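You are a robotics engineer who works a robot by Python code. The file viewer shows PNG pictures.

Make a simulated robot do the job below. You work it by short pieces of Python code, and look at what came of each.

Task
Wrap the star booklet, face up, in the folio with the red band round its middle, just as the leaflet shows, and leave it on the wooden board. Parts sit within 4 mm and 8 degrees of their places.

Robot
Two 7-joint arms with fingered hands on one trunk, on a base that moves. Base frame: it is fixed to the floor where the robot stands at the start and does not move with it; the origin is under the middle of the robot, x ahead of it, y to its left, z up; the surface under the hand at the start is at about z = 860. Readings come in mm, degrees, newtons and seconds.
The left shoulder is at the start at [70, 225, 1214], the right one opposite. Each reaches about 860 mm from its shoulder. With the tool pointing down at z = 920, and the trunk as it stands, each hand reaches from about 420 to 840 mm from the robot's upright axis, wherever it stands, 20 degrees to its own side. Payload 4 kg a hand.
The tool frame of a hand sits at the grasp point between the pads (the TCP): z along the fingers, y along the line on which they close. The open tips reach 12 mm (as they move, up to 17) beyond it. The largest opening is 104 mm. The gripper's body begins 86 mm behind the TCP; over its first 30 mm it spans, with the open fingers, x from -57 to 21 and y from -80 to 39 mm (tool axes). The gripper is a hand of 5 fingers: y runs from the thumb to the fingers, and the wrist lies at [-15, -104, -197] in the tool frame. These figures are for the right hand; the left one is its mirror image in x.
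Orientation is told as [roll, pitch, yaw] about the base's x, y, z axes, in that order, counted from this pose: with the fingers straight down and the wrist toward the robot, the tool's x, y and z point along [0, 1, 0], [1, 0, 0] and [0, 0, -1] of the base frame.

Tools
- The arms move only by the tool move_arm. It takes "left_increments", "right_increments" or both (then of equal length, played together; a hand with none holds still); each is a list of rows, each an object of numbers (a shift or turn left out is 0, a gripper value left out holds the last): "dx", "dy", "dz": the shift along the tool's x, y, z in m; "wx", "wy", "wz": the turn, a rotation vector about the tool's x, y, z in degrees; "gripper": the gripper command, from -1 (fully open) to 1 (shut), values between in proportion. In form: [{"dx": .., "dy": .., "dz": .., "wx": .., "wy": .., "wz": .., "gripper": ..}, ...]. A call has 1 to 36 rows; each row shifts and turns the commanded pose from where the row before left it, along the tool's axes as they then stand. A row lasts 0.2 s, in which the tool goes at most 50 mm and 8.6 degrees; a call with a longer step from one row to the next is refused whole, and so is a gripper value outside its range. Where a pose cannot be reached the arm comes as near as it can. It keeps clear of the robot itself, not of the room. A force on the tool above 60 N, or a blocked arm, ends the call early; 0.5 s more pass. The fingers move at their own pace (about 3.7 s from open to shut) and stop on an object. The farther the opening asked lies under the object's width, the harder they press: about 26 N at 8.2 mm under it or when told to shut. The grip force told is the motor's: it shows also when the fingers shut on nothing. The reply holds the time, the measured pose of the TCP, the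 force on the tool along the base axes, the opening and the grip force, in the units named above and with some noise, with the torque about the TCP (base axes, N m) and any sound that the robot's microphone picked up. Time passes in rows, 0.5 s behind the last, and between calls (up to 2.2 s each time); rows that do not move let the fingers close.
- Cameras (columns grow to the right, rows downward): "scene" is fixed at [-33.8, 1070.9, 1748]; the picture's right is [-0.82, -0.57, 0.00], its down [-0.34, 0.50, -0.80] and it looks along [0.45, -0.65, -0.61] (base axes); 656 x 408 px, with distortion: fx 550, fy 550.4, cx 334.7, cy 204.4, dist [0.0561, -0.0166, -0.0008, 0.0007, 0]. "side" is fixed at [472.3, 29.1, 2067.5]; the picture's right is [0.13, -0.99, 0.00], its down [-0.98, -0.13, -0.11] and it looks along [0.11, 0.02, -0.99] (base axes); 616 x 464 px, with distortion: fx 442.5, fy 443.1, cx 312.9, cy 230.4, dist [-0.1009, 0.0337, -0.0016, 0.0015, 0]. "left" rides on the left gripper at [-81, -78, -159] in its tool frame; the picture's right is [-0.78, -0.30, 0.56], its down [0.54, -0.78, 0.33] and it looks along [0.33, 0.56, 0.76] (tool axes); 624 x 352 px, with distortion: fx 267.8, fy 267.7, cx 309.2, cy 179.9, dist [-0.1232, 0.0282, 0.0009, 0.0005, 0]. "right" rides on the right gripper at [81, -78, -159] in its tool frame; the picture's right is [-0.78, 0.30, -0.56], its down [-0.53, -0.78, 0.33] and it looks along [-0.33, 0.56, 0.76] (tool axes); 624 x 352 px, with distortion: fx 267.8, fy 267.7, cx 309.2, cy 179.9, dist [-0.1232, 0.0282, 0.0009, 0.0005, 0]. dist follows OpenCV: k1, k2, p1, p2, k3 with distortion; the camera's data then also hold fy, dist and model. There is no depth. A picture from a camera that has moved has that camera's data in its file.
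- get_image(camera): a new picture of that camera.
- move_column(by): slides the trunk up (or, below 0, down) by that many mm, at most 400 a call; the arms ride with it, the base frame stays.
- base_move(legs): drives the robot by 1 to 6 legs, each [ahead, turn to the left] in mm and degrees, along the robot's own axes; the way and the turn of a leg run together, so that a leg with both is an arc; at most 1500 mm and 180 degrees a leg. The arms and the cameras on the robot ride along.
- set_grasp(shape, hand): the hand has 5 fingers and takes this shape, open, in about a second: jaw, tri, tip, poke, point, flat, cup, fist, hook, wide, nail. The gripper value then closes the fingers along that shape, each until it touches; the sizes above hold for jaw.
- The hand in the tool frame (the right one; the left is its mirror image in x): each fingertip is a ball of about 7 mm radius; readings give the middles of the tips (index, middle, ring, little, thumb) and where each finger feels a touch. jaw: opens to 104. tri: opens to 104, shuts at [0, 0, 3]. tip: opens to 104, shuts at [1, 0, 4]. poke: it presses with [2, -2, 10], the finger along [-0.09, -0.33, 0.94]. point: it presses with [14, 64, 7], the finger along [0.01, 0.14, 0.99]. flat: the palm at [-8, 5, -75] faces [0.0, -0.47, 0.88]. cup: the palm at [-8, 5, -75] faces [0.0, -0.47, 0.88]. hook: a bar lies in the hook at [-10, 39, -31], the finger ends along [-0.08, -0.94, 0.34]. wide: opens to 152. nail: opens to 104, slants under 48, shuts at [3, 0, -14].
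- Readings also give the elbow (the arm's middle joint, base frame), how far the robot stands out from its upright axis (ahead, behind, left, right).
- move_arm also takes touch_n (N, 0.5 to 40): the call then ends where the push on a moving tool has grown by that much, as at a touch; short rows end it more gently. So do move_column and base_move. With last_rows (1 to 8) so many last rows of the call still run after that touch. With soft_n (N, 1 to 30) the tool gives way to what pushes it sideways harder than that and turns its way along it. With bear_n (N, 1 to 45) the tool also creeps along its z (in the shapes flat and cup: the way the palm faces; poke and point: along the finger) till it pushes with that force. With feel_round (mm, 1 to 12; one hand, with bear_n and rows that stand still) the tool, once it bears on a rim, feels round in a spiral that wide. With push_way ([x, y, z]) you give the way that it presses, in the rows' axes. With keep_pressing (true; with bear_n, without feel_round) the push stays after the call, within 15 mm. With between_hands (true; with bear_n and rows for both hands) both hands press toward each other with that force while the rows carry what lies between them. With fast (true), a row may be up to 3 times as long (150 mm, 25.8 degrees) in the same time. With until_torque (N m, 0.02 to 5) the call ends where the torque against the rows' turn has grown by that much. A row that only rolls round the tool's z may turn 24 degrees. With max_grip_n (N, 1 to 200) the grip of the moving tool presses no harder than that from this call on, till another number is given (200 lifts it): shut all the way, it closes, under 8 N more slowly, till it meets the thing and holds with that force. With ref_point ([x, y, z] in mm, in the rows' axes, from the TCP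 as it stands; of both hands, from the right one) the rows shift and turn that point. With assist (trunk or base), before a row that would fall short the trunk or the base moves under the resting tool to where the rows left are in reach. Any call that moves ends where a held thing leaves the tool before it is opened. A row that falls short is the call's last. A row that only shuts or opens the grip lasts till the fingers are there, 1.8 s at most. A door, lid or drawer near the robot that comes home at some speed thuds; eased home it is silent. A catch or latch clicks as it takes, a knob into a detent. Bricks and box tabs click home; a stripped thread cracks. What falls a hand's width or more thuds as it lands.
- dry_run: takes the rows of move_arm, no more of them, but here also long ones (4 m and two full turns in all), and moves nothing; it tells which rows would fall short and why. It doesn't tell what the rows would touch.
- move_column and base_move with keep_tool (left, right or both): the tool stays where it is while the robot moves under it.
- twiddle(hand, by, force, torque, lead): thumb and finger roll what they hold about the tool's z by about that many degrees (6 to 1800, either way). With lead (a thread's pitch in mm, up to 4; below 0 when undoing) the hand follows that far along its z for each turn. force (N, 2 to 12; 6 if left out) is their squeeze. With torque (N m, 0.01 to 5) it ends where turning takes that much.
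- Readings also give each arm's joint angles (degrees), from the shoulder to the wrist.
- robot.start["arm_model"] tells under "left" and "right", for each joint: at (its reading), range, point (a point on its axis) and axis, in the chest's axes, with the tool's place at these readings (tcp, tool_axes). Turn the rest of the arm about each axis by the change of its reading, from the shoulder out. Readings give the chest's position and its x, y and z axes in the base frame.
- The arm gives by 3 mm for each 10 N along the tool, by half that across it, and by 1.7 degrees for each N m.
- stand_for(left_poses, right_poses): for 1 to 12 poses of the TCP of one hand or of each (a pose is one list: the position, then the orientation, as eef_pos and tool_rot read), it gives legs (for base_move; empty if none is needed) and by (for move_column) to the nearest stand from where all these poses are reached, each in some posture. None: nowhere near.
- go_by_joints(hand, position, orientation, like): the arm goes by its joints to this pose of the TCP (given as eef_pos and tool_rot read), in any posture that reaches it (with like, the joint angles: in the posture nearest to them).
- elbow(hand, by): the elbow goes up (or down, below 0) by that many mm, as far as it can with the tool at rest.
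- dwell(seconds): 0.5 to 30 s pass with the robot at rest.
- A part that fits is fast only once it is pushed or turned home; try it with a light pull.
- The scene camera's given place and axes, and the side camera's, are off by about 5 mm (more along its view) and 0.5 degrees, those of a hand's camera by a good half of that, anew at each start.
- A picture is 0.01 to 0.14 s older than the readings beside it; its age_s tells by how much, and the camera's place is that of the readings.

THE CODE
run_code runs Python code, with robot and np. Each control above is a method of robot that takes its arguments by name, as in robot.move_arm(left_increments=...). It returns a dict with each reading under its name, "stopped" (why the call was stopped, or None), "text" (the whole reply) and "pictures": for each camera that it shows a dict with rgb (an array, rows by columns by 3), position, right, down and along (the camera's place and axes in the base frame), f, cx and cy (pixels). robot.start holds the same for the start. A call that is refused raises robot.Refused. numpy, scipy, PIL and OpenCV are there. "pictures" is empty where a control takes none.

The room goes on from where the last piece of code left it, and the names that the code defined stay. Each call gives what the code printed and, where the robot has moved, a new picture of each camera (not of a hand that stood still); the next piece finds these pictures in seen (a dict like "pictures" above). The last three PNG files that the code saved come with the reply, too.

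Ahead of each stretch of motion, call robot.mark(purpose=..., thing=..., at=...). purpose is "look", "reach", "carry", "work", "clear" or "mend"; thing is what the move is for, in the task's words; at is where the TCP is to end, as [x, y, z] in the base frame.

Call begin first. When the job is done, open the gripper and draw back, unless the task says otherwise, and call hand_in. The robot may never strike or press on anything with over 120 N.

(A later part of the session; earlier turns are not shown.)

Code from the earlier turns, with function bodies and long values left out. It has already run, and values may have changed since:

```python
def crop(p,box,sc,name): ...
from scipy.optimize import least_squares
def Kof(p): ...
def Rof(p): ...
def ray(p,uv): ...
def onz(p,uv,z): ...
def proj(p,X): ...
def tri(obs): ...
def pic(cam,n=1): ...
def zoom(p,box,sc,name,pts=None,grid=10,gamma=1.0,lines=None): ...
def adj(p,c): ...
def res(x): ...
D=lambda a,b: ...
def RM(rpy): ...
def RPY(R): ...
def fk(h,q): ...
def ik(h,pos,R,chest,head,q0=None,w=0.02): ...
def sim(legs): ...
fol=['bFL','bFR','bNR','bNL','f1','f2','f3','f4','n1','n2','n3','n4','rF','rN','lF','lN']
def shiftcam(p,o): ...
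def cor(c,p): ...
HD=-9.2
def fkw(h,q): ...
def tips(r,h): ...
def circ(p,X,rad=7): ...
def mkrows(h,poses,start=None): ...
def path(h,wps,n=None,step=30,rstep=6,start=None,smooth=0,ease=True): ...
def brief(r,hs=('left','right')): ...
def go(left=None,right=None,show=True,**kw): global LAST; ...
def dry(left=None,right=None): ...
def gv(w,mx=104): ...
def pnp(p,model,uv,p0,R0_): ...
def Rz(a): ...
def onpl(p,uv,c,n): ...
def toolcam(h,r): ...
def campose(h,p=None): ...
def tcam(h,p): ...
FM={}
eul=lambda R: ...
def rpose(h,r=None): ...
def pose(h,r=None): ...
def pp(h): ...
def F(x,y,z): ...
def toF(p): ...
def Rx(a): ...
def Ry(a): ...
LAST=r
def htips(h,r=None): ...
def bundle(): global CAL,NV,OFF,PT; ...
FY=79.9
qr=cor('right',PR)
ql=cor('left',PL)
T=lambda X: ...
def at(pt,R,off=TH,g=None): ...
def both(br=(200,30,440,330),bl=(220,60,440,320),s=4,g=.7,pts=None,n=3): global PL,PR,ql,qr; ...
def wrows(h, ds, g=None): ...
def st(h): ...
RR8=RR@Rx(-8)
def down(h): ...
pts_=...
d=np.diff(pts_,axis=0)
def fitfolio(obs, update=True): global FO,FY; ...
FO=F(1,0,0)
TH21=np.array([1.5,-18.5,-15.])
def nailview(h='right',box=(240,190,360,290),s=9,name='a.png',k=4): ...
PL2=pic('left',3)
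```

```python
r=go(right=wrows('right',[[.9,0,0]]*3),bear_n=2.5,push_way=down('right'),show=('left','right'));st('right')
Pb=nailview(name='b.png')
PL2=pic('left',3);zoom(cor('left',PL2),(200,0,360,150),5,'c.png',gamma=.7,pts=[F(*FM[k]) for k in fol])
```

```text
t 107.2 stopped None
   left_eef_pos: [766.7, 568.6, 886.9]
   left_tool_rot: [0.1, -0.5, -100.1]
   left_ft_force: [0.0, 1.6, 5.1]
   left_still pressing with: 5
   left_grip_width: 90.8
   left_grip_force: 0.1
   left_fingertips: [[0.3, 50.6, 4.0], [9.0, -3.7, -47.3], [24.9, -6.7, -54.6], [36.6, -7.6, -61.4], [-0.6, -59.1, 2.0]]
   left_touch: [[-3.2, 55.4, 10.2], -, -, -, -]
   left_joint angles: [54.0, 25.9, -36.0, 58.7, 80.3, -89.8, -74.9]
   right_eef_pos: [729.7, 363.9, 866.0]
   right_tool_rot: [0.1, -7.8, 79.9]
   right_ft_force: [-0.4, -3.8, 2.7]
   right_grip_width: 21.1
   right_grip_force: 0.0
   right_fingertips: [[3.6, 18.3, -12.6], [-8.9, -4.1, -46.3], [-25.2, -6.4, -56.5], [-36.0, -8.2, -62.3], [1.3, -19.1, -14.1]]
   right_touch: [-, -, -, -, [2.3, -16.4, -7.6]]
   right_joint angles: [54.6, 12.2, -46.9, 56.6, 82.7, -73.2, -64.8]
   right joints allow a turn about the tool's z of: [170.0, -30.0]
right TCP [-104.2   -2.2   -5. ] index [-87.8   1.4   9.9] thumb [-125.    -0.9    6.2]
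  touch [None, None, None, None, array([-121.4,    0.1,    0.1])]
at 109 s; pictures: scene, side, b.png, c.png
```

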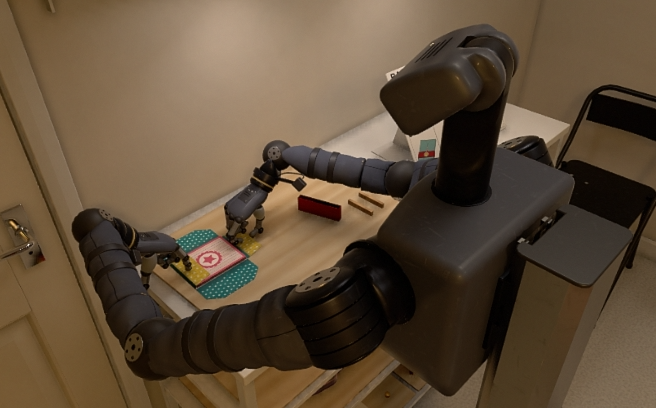

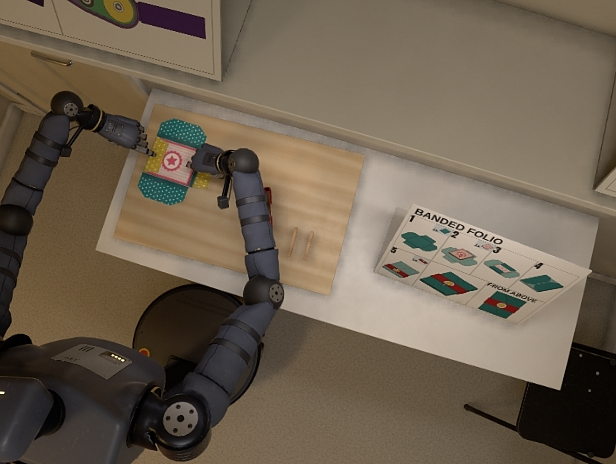

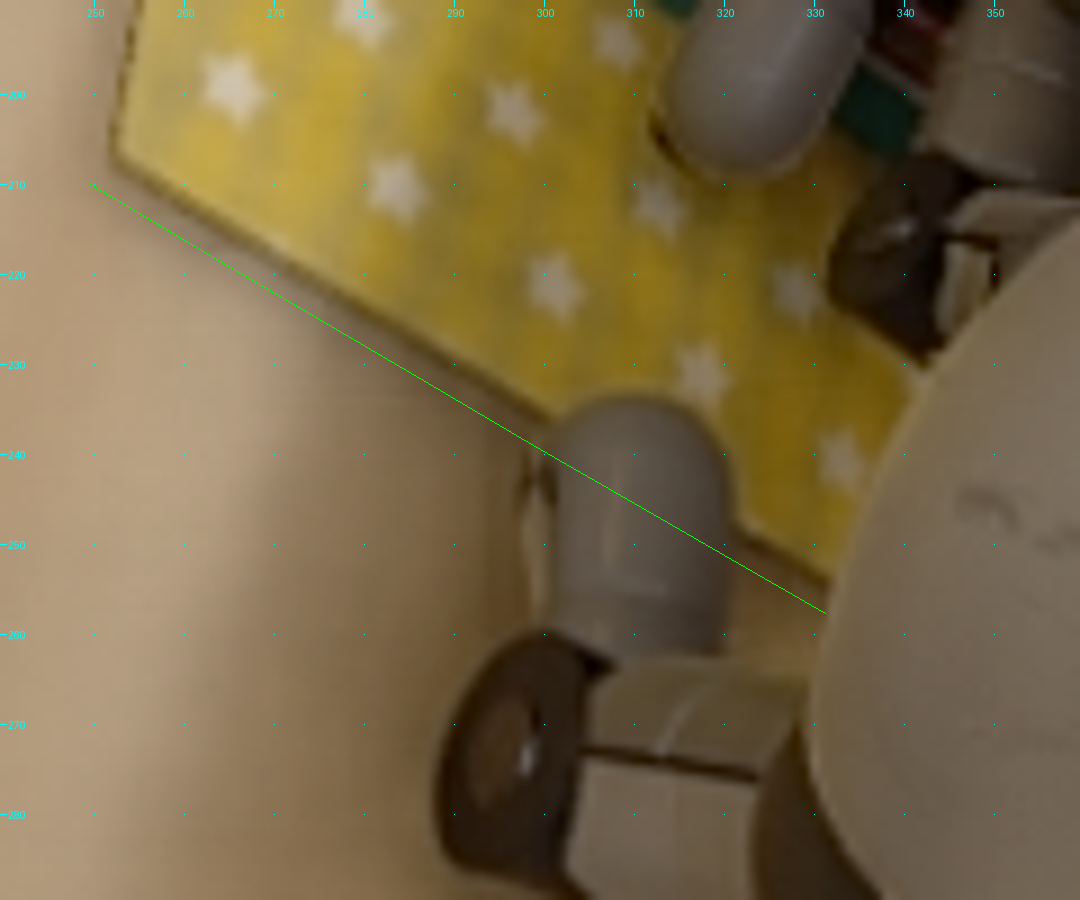

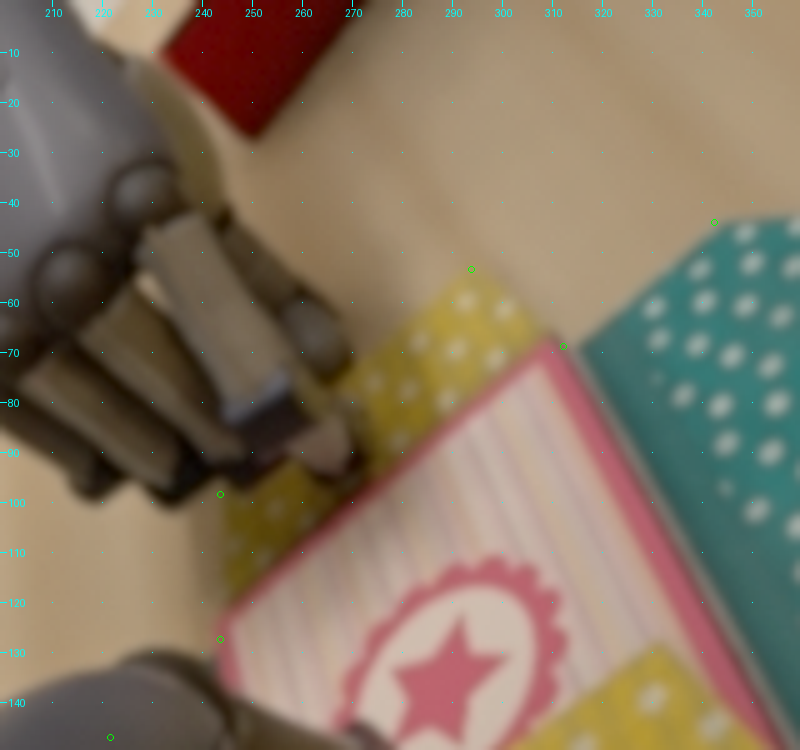

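```python
FO=F(3,0,0)
zz=np.array([0,1.5,3,5,7,9,11,13.]);xx=42.3-np.sqrt(42.3**2-zz**2)+.27*zz
d=np.diff(np.c_[xx,zz],axis=0)
r=go(right=wrows('right',[[a,0,b] for a,b in d]),show=('left','right'));st('right')
Pb=nailview(name='b.png',box=(220,140,380,300),s=6)
PL2=pic('left',3);zoom(cor('left',PL2),(200,0,400,200),5,'c.png',gamma=.7,pts=[F(*FM[k]) for k in fol])
```

```text
t 112.9 stopped None
   left_eef_pos: [766.9, 568.3, 887.3]
   left_tool_rot: [0.1, -0.6, -100.1]
   left_ft_force: [-0.8, 1.9, 5.1]
   left_still pressing with: 5
   left_grip_width: 91.2
   left_grip_force: 0.1
   left_fingertips: [[-1.0, 49.6, 3.4], [9.0, -3.7, -47.3], [24.9, -6.7, -54.6], [36.6, -7.6, -61.4], [-0.6, -59.1, 2.0]]
   left_touch: [[-3.1, 54.1, 10.1], -, -, -, -]
   left_joint angles: [54.1, 25.9, -35.9, 58.7, 80.4, -89.8, -74.9]
   right_eef_pos: [731.0, 367.3, 876.1]
   right_tool_rot: [0.2, -7.9, 79.9]
   right_ft_force: [0.2, -3.7, 0.8]
   right_grip_width: 21.7
   right_grip_force: 0.1
   right_fingertips: [[3.6, 18.3, -12.6], [-8.9, -4.1, -46.3], [-25.2, -6.4, -56.5], [-36.0, -8.2, -62.3], [1.3, -19.6, -14.7]]
   right_touch: [-, -, -, -, [4.5, -14.2, -8.9]]
   right_joint angles: [55.3, 12.0, -46.8, 57.6, 82.6, -73.8, -63.2]
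   right joints allow a turn about the tool's z of: [170.0, -30.0]
right TCP [-102.1   -1.4    5.5] index [-85.5   2.2  20.5] thumb [-123.4   -0.1   17.5]
  touch [None, None, None, None, array([-117.2,    3.2,   12.6])]
at 115 s; pictures: scene, right, side, b.png, c.png
```

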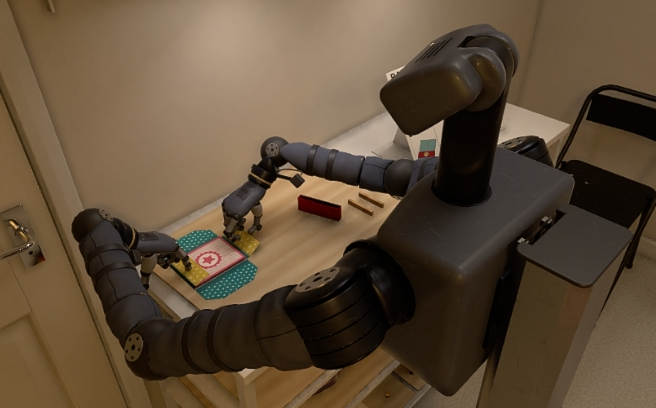

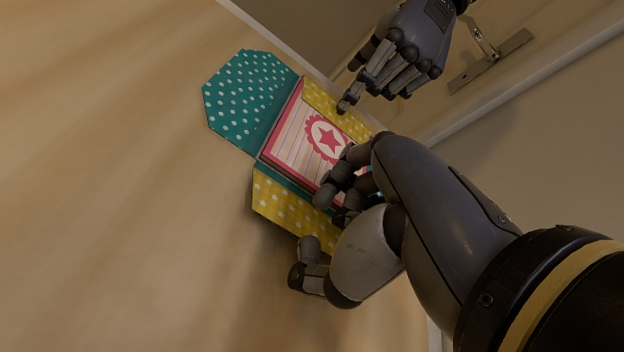

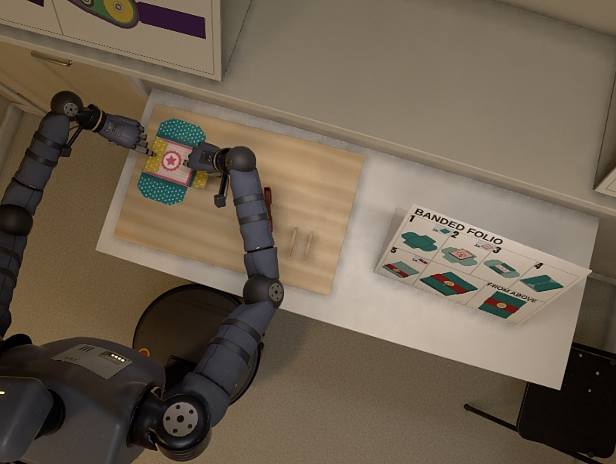

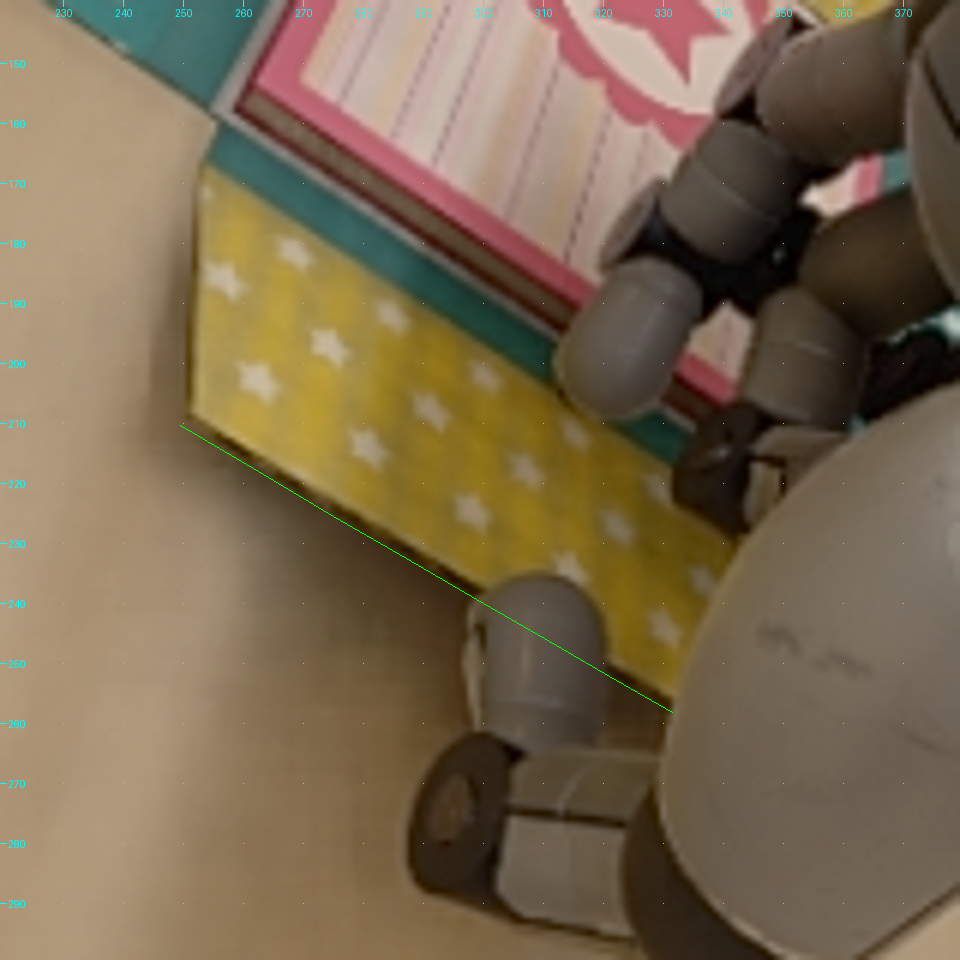

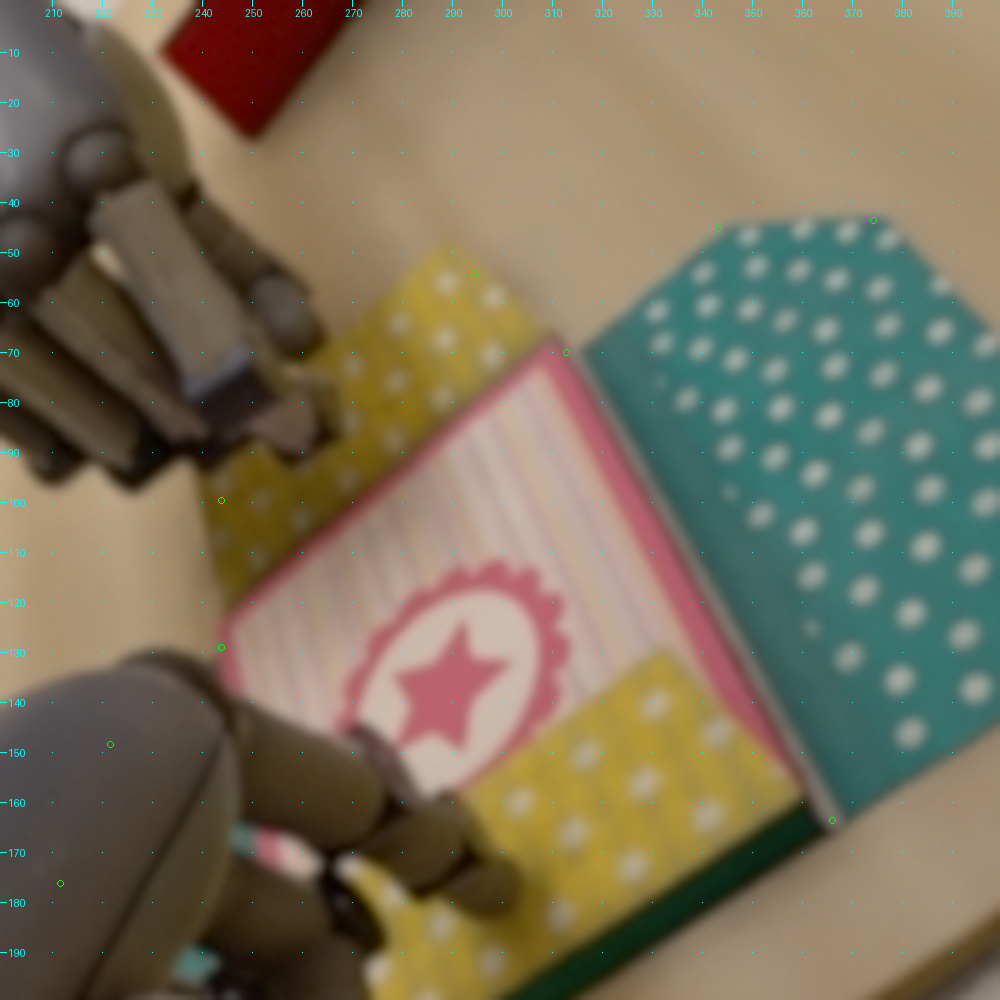

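```python
FO=F(2,0,0)
ph=np.array([16.5,22,28,34,40,47,55,63,71,80,90,100,110]);rr=np.array([42.3,41.9,41.6,41.4,41.4,41.5,41.8,42.2,42.6,43,43.5,44,44.5])
e=np.c_[-rr*np.cos(np.radians(ph)),rr*np.sin(np.radians(ph))];d=np.diff(e,axis=0)
r=go(right=wrows('right',[[a,0,b] for a,b in d]),show=('left','right'));st('right')
both(br=(150,80,420,330),bl=(200,0,400,200),s=4)
```

```text
t 119.6 stopped None
   left_eef_pos: [766.7, 568.6, 887.0]
   left_tool_rot: [0.1, -0.6, -100.1]
   left_ft_force: [-0.1, -0.3, 5.0]
   left_still pressing with: 5
   left_grip_width: 91.8
   left_grip_force: 0.1
   left_fingertips: [[-0.1, 51.1, 4.0], [9.0, -3.7, -47.3], [24.9, -6.7, -54.6], [36.6, -7.6, -61.4], [-0.6, -59.1, 2.0]]
   left_touch: [[-3.8, 55.2, 9.5], -, -, -, -]
   left_joint angles: [54.0, 25.9, -36.0, 58.8, 80.3, -89.8, -74.9]
   right_eef_pos: [742.4, 425.2, 906.2]
   right_tool_rot: [0.1, -7.9, 79.9]
   right_ft_force: [-0.1, -0.6, 0.0]
   right_grip_width: 20.8
   right_grip_force: 0.2
   right_fingertips: [[3.6, 18.3, -12.6], [-8.9, -4.1, -46.3], [-25.2, -6.4, -56.5], [-36.0, -8.2, -62.3], [2.0, -18.4, -14.9]]
   right_joint angles: [59.2, 5.5, -48.0, 55.2, 80.1, -73.1, -57.9]
   right joints allow a turn about the tool's z of: [150.0, -30.0]
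right TCP [-43.9  -2.4  36.7] index [-28.    1.1  51.7] thumb [-64.5  -0.5  48.9]
at 121 s; pictures: scene, right, side, a.png, b.png
```

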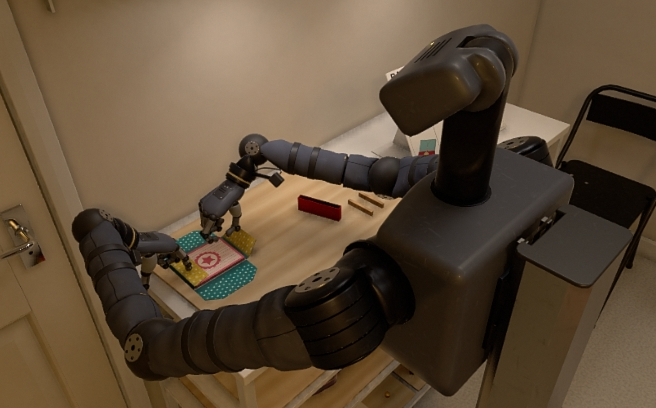

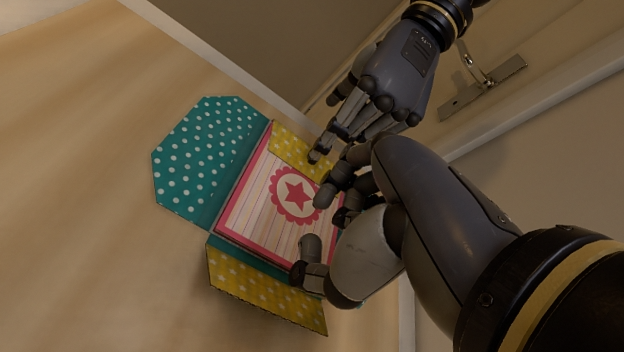

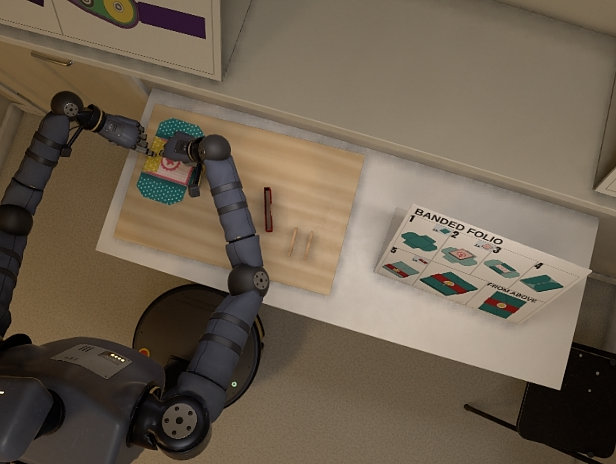

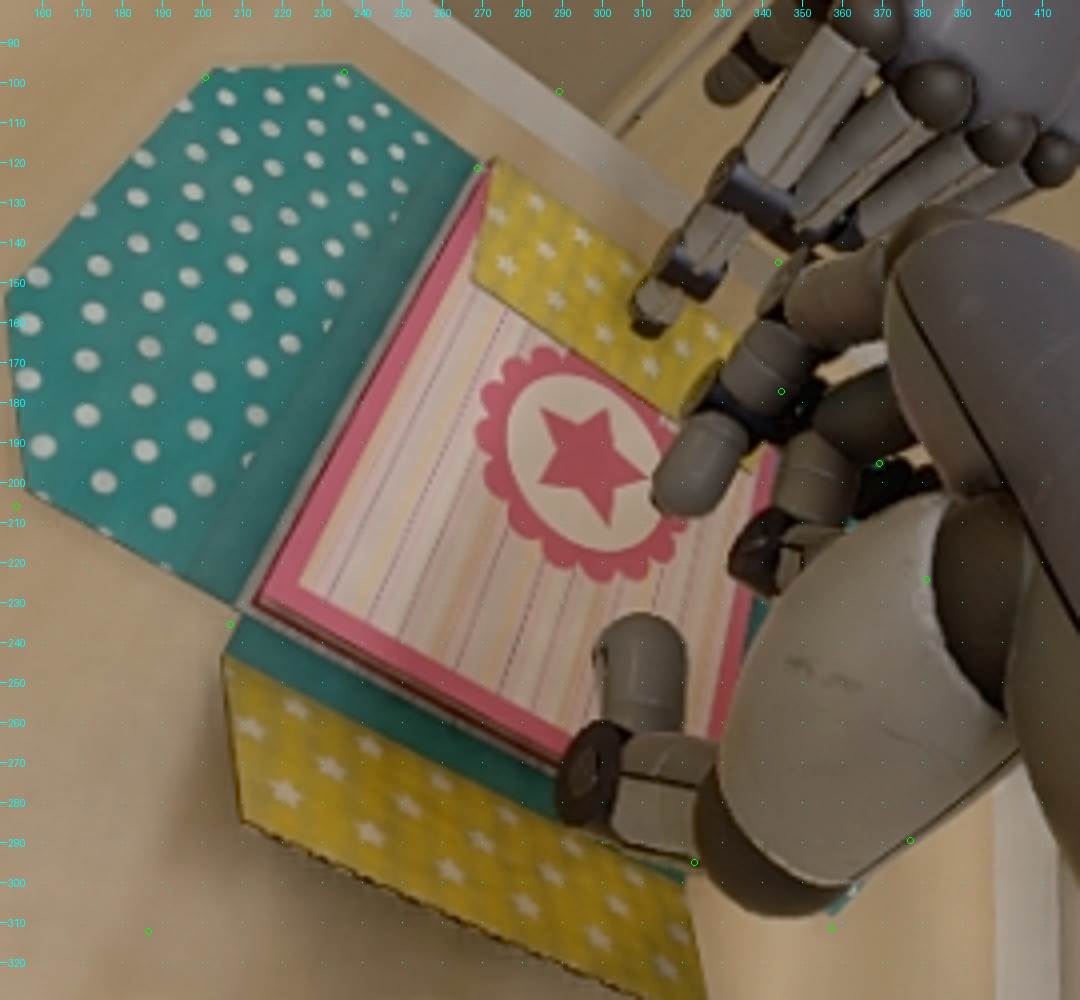

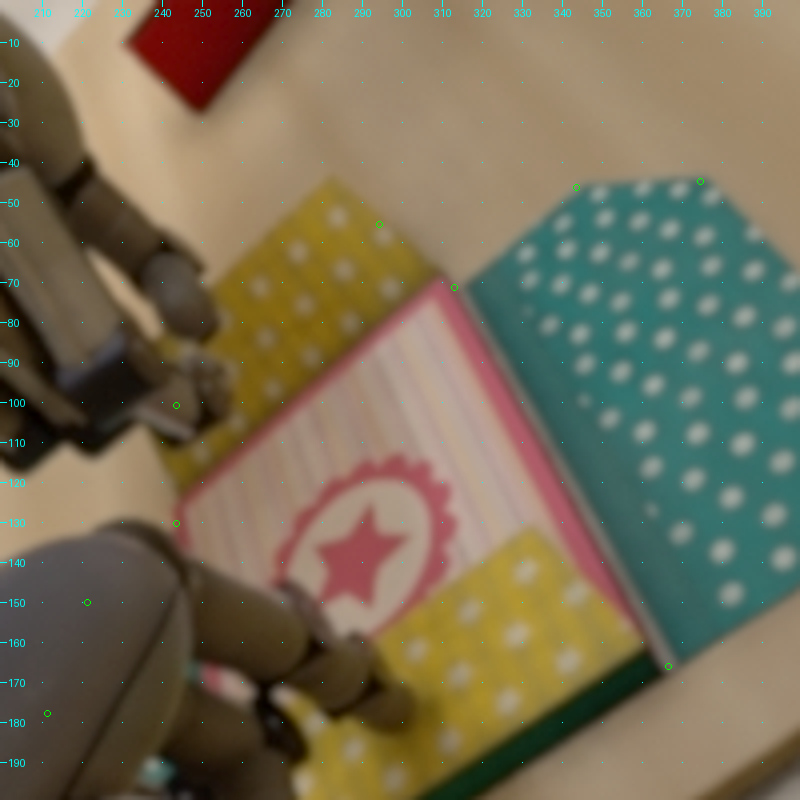

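```python
fitfolio([(qr,'bNR',(208.5,232)),(qr,'n1',(237.3,95.3)),(qr,'n2',(202,96.5)),(qr,'n4',(155.5,201.7)),(ql,'n4',(345.5,46)),(ql,'n3',(377.3,43.6)),(ql,'bNL',(367.7,166.3))])
print('right flap tip',toF(tri([(qr,(209.7,284.3)),(ql,(282.5,43))])[0]))
CH=np.array(LAST['chest position']);print(CH)
RN=RM([0,0,FY-90]);IX21=np.array([3.6,18.3,-12.8])
qn=LAST['right_joint angles']
for nm,t in dict(near=at(F(5,131,7),RN@Rx(-8),TH21),near2=at(F(5,80,60),RN@Rx(-8),TH21),far=at(F(-20,-140,7),RN@Rx(5),IX21),far40=at(F(-20,-100,7),RN@Rx(5),IX21),far70=at(F(-20,-70,7),RN@Rx(5),IX21)).items():
    for dz in (0,-60):
        q_,e,pts=ik('right',t[0],t[1],CH+[0,0,dz],HD,qn);print(nm,dz,t[0],q_,round(e,1),'elbow',pts[3])
for uv in [(253,77.5),(300,110)]: print('board edge',toF(onz(qr,uv,869)))
```

```text
folio [748.8 471.9  79.7 871.3] moved [2.2 0.8] -0.21 res 1.11
right flap tip [-109.6   44.1   29.6]
[ 131.7  473.4 1212.4]
near 0 [640.6 495.1 864.7] [ 28.2  -7.6 -56.2  94.3 -18.6 -91.5  55. ] 0.0 elbow [335.2 273.1 931.3]
near -60 [640.6 495.1 864.7] [  33.8   -9.3  -55.1   98.9  -15.2 -100.3   52.5] 0.0 elbow [362.2 278.3 890.3]
near2 0 [690.8 486.  917.7] [ 38.7  -9.2 -52.4  89.4 -11.1 -93.4  52.4] 0.0 elbow [384.2 273.8 967.8]
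near2 -60 [690.8 486.  917.7] [  45.1  -10.6  -51.    92.2   -7.2 -101.1   50.9] 0.0 elbow [410.2 277.  934.4]
far 0 [863.3 427.1 865.8] [ 74.9 -22.2 -74.    7.2  46.3 -51.3  39.8] 11.1 elbow [ 472.9  334.6 1140. ]
far -60 [863.3 427.1 865.8] [ 80.7 -22.7 -72.3   7.3  49.  -57.2  37.4] 2.3 elbow [ 478.   336.1 1110.6]
far40 0 [823.9 434.2 865.8] [ 65.4 -12.  -60.3  36.8  24.9 -66.9  48.6] 0.0 elbow [ 468.7  277.3 1088.4]
far40 -60 [823.9 434.2 865.8] [ 68.6 -10.4 -57.2  43.7  25.6 -75.1  47.7] 0.0 elbow [ 476.1  266.4 1045.3]
far70 0 [794.4 439.6 865.8] [ 58.4  -8.9 -54.8  51.2  16.7 -75.   49.9] 0.0 elbow [ 453.2  261.2 1052.8]
far70 -60 [794.4 439.6 865.8] [ 62.4  -8.2 -52.9  56.3  19.1 -82.5  49. ] 0.0 elbow [ 463.9  254.9 1013.1]
board edge [115.1  94.3  -1. ]
board edge [120.9  27.9  -1. ]
at 121 s; pictures: none, as the robot has not moved
```

```python
RN8=RN@Rx(-8)
tg=at(F(18,132,11),RN8,TH21)
robot.mark(purpose='reach',thing='near long flap of the folio',at=tg[0].tolist())
pr_=path('right',[(F(-35,55,42),RM([0,0,FY-45])@Rx(-8)),at(F(14,130,32),RN8,TH21),tg],step=16,rstep=6,smooth=1.2)
dry(right=pr_)
r=go(right=pr_);st('right')
both(br=(150,80,420,330),bl=(200,0,500,250),s=4)
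```

```text
every row is in reach
right fingertips at the last pose, as now bent (base frame): [[657.0, 508.0, 884.0], [629.0, 500.0, 914.0], [621.0, 485.0, 923.0], [618.0, 475.0, 929.0], [621.0, 513.0, 881.0]]
t 125.7 stopped None
   right_eef_pos: [640.9, 509.0, 868.9]
   right_tool_rot: [0.2, -8.1, -10.5]
   right_ft_force: [0.2, -0.8, -0.4]
   right_grip_width: 20.8
   right_grip_force: 0.1
   right_fingertips: [[3.6, 18.3, -12.6], [-8.9, -4.1, -46.3], [-25.2, -6.4, -56.5], [-36.0, -8.2, -62.3], [2.0, -18.4, -14.9]]
   right_joint angles: [41.0, -3.1, -69.8, 92.6, -5.3, -94.7, 70.5]
   right joints allow a turn about the tool's z of: [20.0, -180.0]
right TCP [ 15.6 112.3  -2.5] index [19.1 96.1 12.8] thumb [ 17.6 132.8   9.9]
at 127 s; pictures: scene, right, side, a.png, b.png
```

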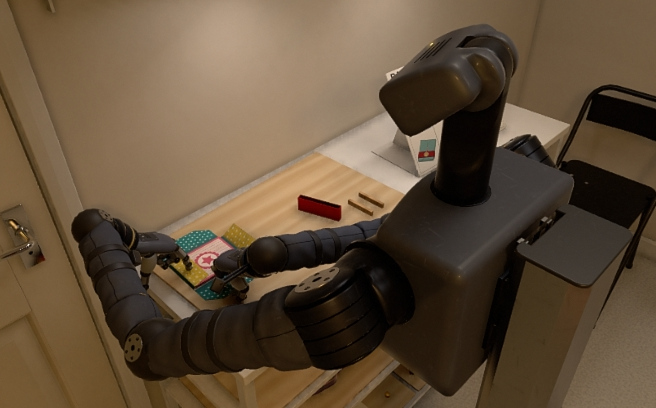

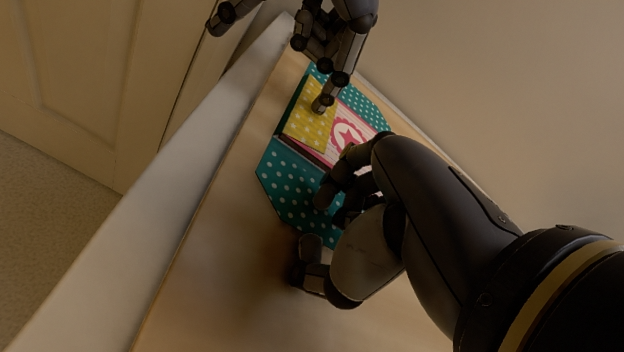

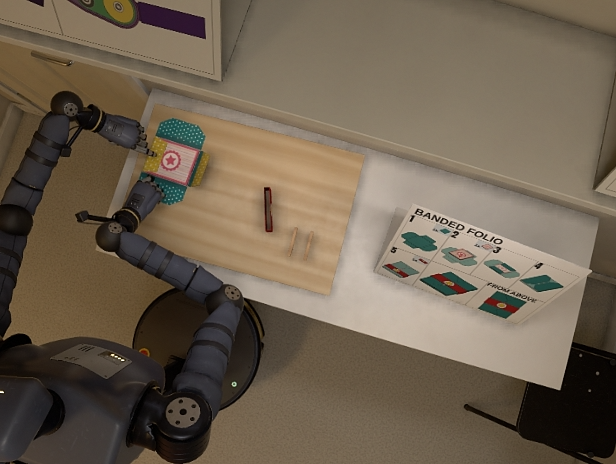

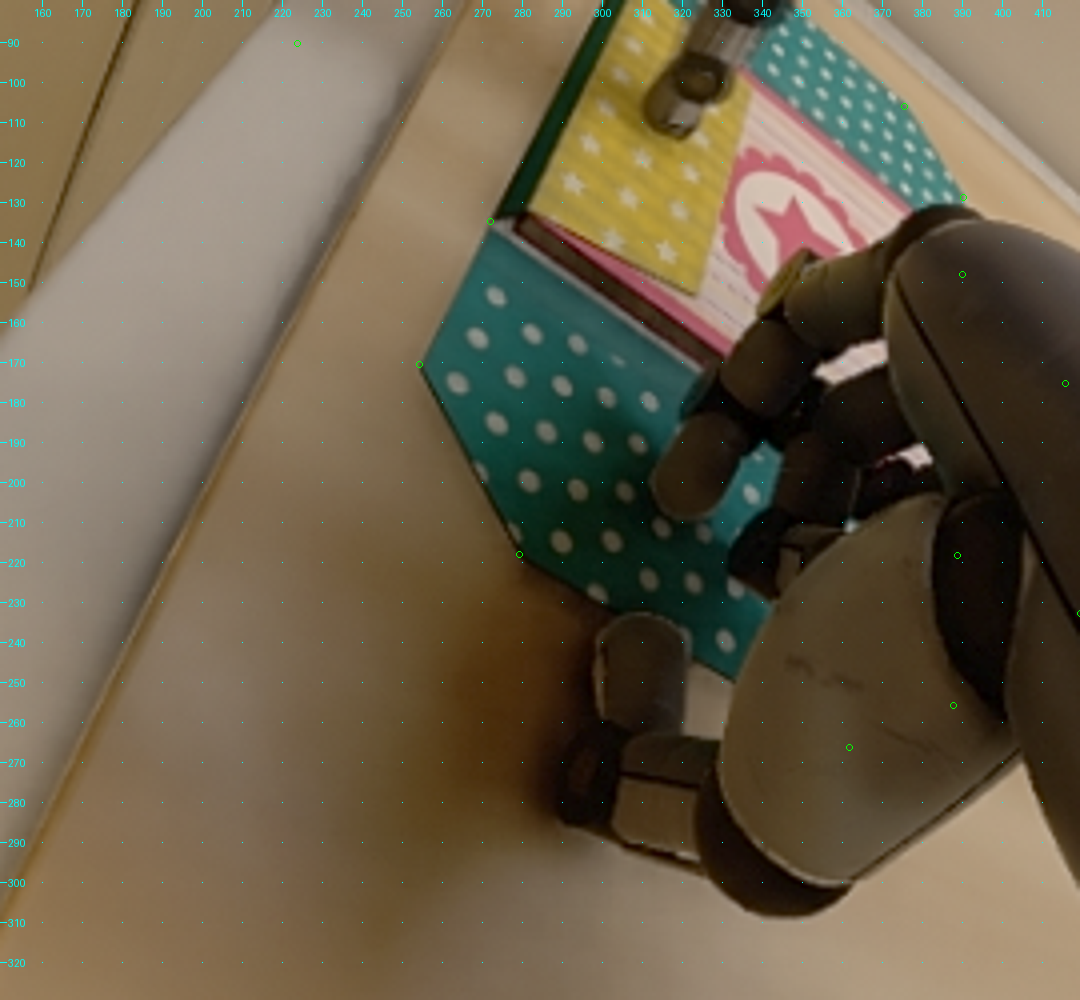

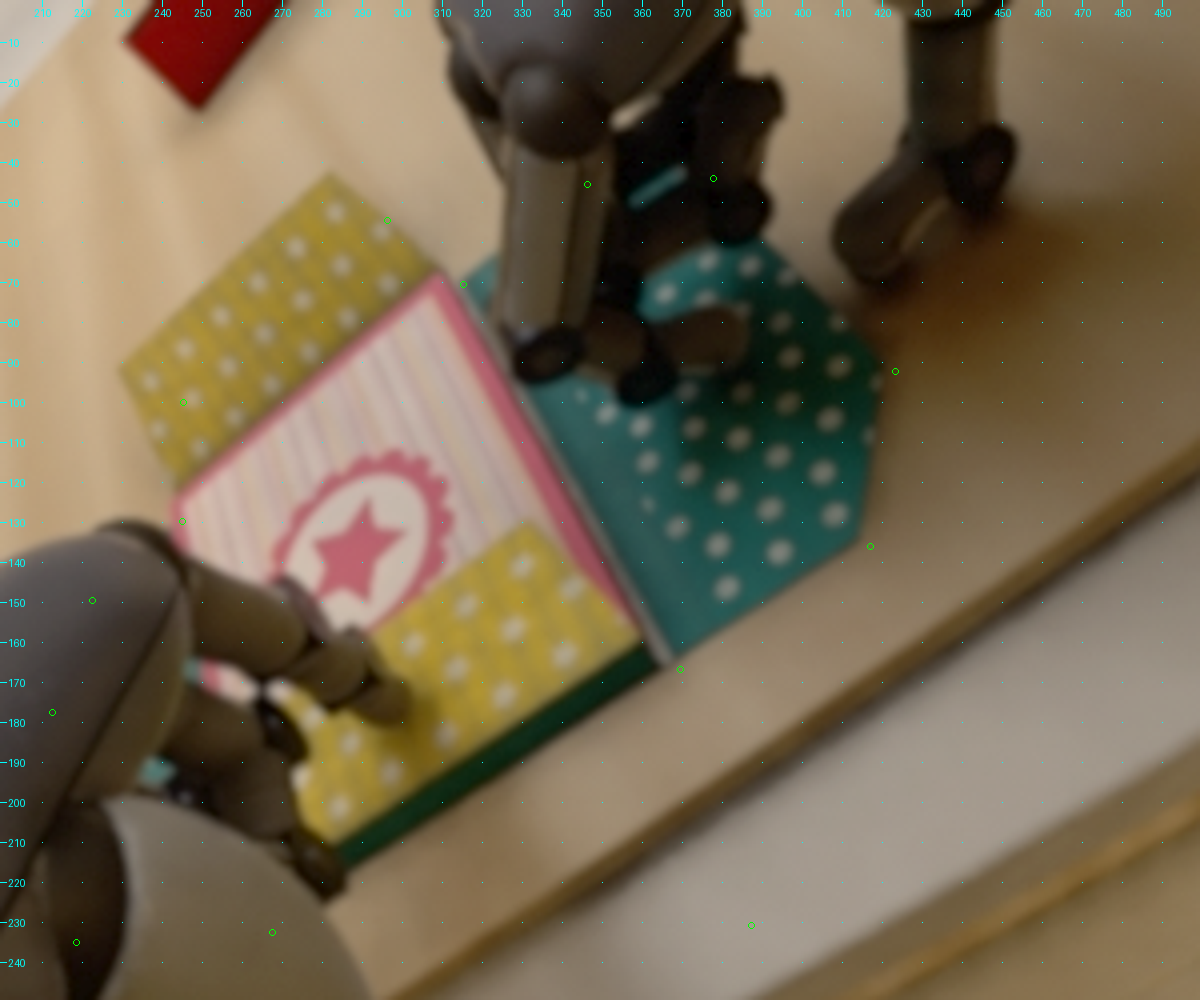

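```python
robot.mark(purpose='work',thing='near long flap of the folio',at=at(F(20,78,60),RN8,TH21)[0].tolist())
r=go(right=wrows('right',[[3,-1,-2.5],[1,-1,0],[0,-1,0],[0,-1,0],[0,-1.5,0],[0,-1.5,0],[0,-1.5,0],[0,-1.2,0],[0,-1,0]]),bear_n=3,push_way=down('right'),show=('left','right'));st('right')
nailview(name='a.png',box=(220,140,380,300),s=6)
zz=np.array([0,1.5,3,5,7,9,11,13.]);xx=54.2-np.sqrt(54.2**2-zz**2)+.3*zz
d=np.diff(np.c_[xx,zz],axis=0)
r=go(right=wrows('right',[[0,-a,b] for a,b in d]),show=('left','right'));st('right')
Pb=nailview(name='b.png',box=(220,140,380,300),s=6)
PL2=pic('left',3);ql=cor('left',PL2);zoom(ql,(200,0,500,250),4,'c.png',gamma=.6,pts=[F(*FM[k]) for k in fol])
```

```text
t 130.0 stopped None
   left_eef_pos: [767.2, 567.8, 888.6]
   left_tool_rot: [0.2, -0.6, -100.0]
   left_ft_force: [1.3, 0.8, 4.6]
   left_still pressing with: 5
   left_grip_width: 90.6
   left_grip_force: 0.0
   left_fingertips: [[0.3, 50.6, 4.0], [9.0, -3.7, -47.3], [24.9, -6.7, -54.6], [36.6, -7.6, -61.4], [-0.6, -59.1, 2.0]]
   left_touch: [[-2.7, 55.2, 10.7], -, -, -, -]
   left_joint angles: [53.9, 25.8, -35.9, 58.7, 80.2, -89.6, -74.8]
   right_eef_pos: [650.4, 510.9, 865.5]
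   right_tool_rot: [0.4, -8.1, -10.3]
   right_ft_force: [-5.0, -0.6, 3.9]
   right_grip_width: 21.2
   right_grip_force: 0.2
   right_fingertips: [[3.6, 18.3, -12.6], [-8.9, -4.1, -46.3], [-25.2, -6.4, -56.5], [-36.0, -8.2, -62.3], [2.8, -20.4, -14.0]]
   right_touch: [-, -, -, -, [-2.1, -18.0, -7.8]]
   right_joint angles: [41.5, -3.9, -69.2, 90.0, -4.8, -92.8, 70.0]
   right joints allow a turn about the tool's z of: [20.0, -170.0]
right TCP [ 20.  102.3  -5. ] index [23.6 85.8 10. ] thumb [ 22.7 124.2   6.2]
  touch [None, None, None, None, array([ 17.9, 121. ,   0.1])]
t 133.3 stopped None
   left_eef_pos: [767.4, 569.1, 887.6]
   left_tool_rot: [0.2, -0.6, -99.9]
   left_ft_force: [1.2, 0.3, 5.1]
   left_still pressing with: 5
   left_grip_width: 91.5
   left_grip_force: 0.0
   left_fingertips: [[-0.2, 51.9, 3.3], [9.0, -3.7, -47.3], [24.9, -6.7, -54.6], [36.6, -7.6, -61.4], [-0.6, -59.1, 2.0]]
   left_touch: [[-3.3, 56.1, 9.8], -, -, -, -]
   left_joint angles: [54.0, 25.8, -35.9, 58.5, 80.2, -89.5, -75.0]
   right_eef_pos: [655.7, 509.4, 876.2]
   right_tool_rot: [0.2, -8.2, -10.3]
   right_ft_force: [-2.9, 0.7, 1.0]
   right_grip_width: 20.9
   right_grip_force: 0.1
   right_fingertips: [[3.6, 18.3, -12.6], [-8.9, -4.1, -46.3], [-25.2, -6.4, -56.5], [-36.0, -8.2, -62.3], [3.9, -16.8, -16.1]]
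   right_touch: [-, -, -, -, [-1.5, -11.6, -7.7]]
   right_joint angles: [50.4, -1.7, -76.7, 90.2, 4.7, -93.6, 78.0]
   right joints allow a turn about the tool's z of: [30.0, -170.0]
right TCP [19.6 97.5  4.1] index [23.  80.9 19.2] thumb [ 23.4 116.   17.7]
  touch [None, None, None, None, array([ 18.7, 110.3,  12.2])]
at 135 s; pictures: scene, right, side, a.png, b.png, c.png
```

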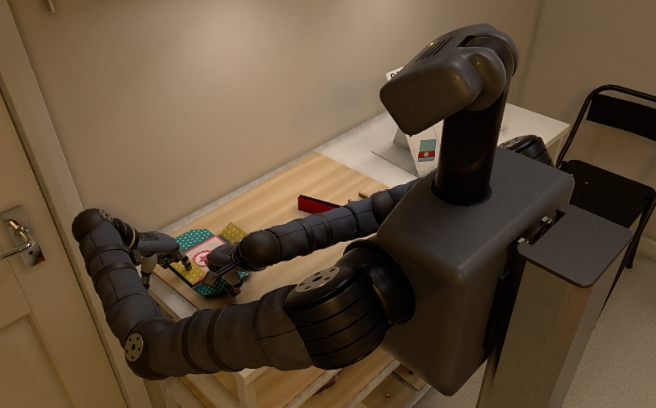

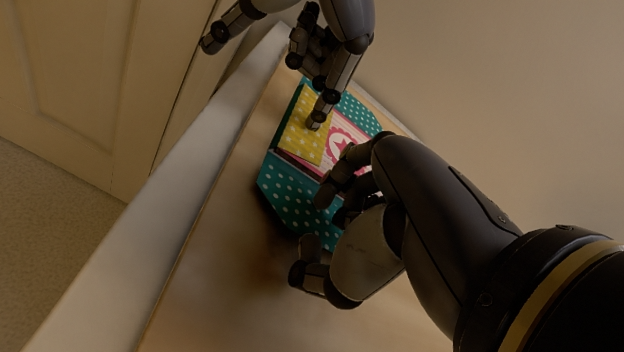

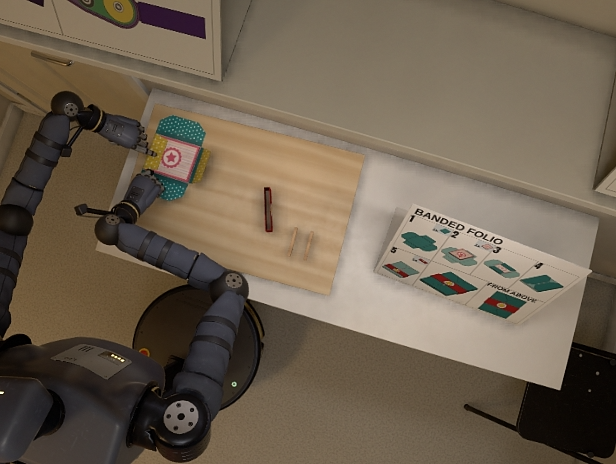

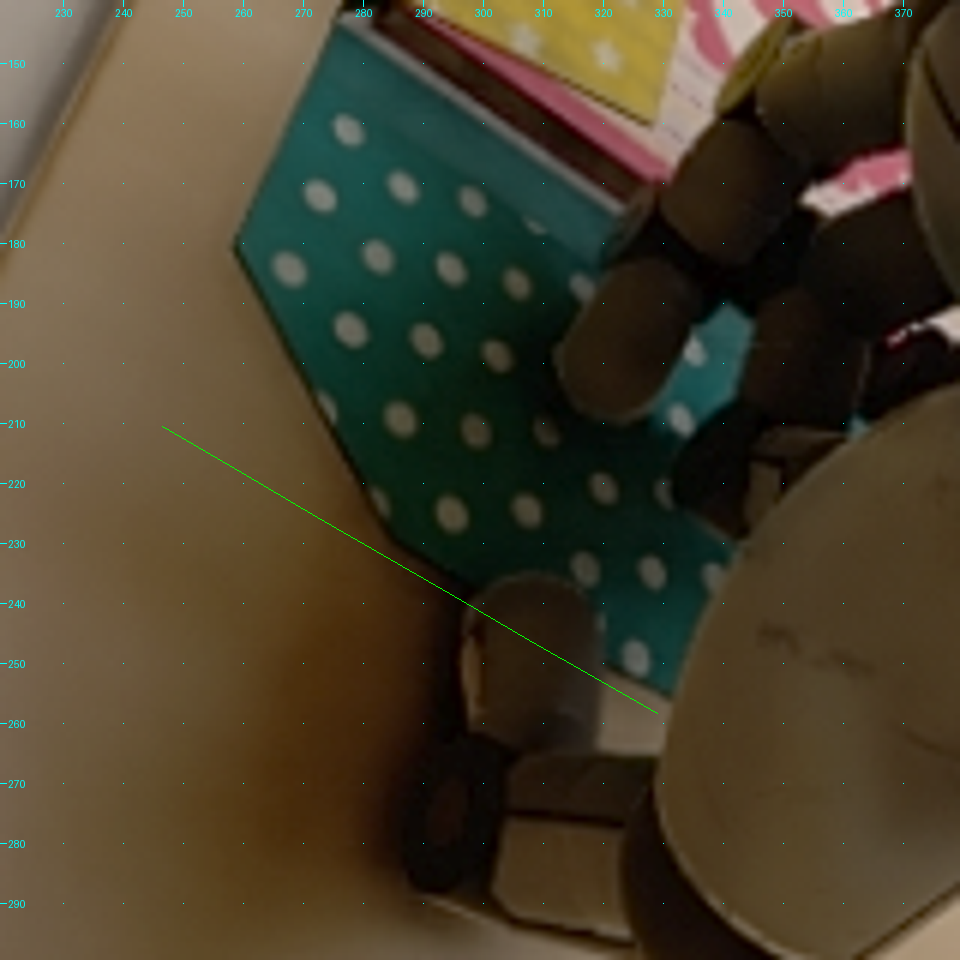

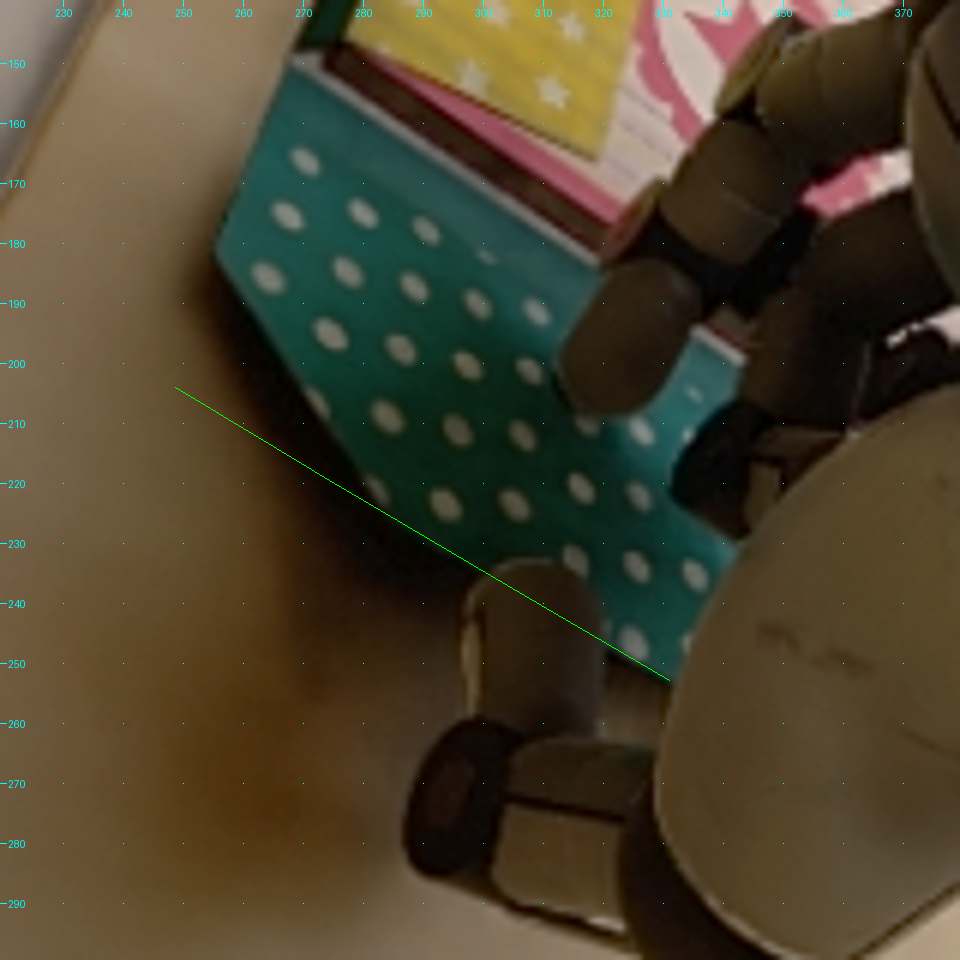

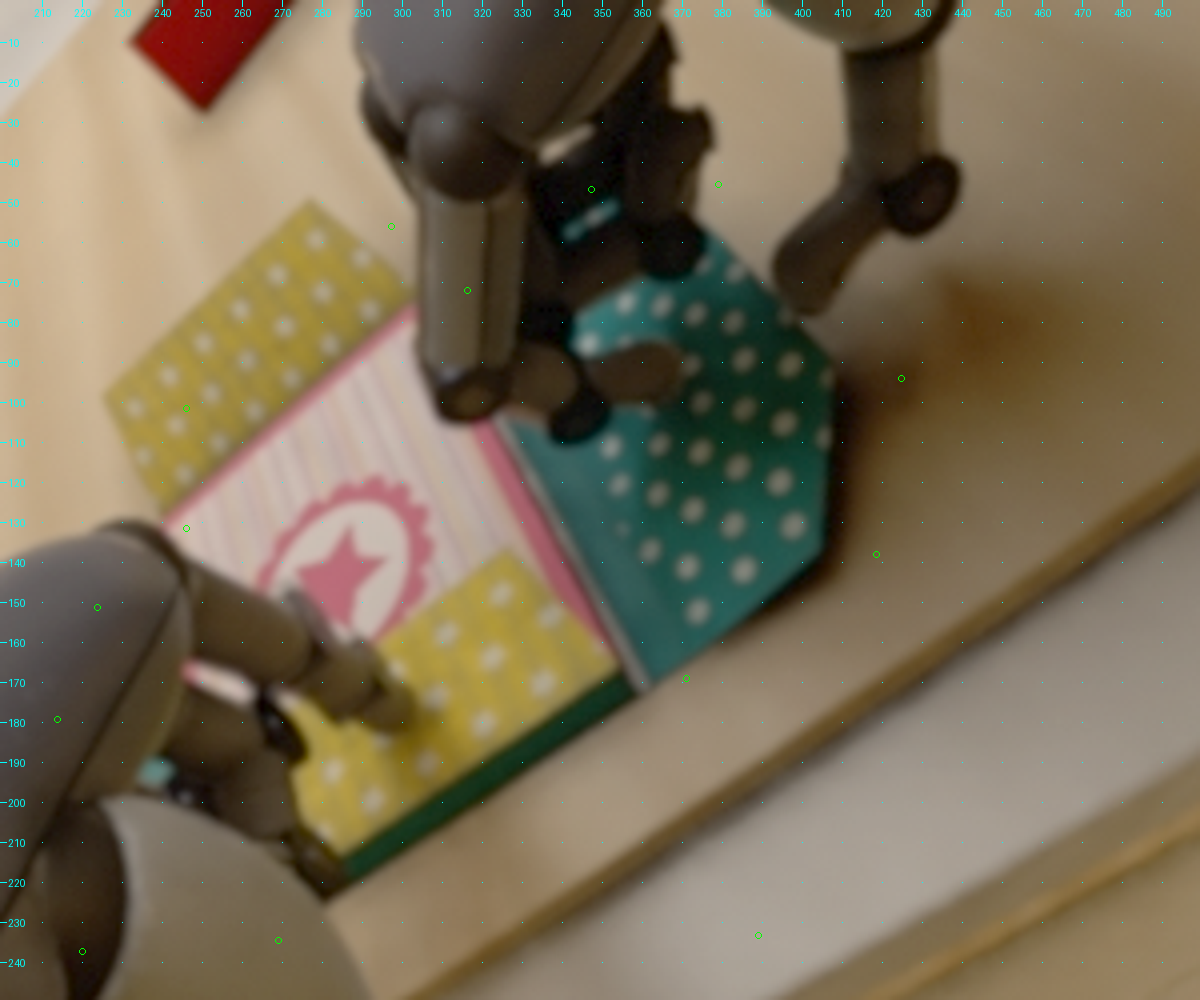

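```python
FO=F(0,-8,0)
ph=np.array([12.5,17,22,27,33,40,47,55,63,71,79]);rr=np.array([54.2,53.5,52.9,52.5,52.2,52.1,52.1,52.2,52.3,52.5,52.7])
e=np.c_[-rr*np.cos(np.radians(ph)),rr*np.sin(np.radians(ph))];d=np.diff(e,axis=0)
rows=wrows('right',[[0,-a,b] for a,b in d]);t=robot.dry_run(right_increments=rows)['text'];print(t)
r=go(right=rows,show=('left','right'));st('right')
both(br=(150,80,420,330),bl=(200,0,500,250),s=4,g=.6)
```

```text
every row is in reach
right fingertips at the last pose, as now bent (base frame): [[716.0, 501.0, 932.0], [688.0, 494.0, 962.0], [681.0, 479.0, 971.0], [677.0, 468.0, 977.0], [681.0, 506.0, 929.0]]
t 139.7 stopped None
   left_eef_pos: [767.3, 569.6, 887.5]
   left_tool_rot: [0.1, -0.5, -100.0]
   left_ft_force: [0.1, 0.5, 3.9]
   left_still pressing with: 5
   left_grip_width: 95.2
   left_grip_force: 0.1
   left_fingertips: [[-0.2, 51.9, 3.3], [9.0, -3.7, -47.3], [24.9, -6.7, -54.6], [36.6, -7.6, -61.4], [-0.6, -59.1, 2.0]]
   left_touch: [[-0.2, 51.6, 9.0], -, -, -, -]
   left_joint angles: [53.9, 25.9, -35.9, 58.7, 80.2, -89.7, -74.9]
   right_eef_pos: [701.0, 501.4, 917.1]
   right_tool_rot: [0.2, -8.2, -10.4]
   right_ft_force: [-0.8, -0.5, 0.7]
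   right_grip_width: 20.8
   right_grip_force: 0.0
   right_fingertips: [[3.6, 18.3, -12.6], [-8.9, -4.1, -46.3], [-25.2, -6.4, -56.5], [-36.0, -8.2, -62.3], [2.6, -18.5, -15.2]]
   right_joint angles: [60.9, -1.6, -77.7, 85.1, 14.9, -90.8, 78.4]
   right joints allow a turn about the tool's z of: [40.0, -150.0]
right TCP [19.  60.  44.1] index [22.5 43.6 59.2] thumb [21.9 80.3 56.4]
at 141 s; pictures: scene, right, side, a.png, b.png
```

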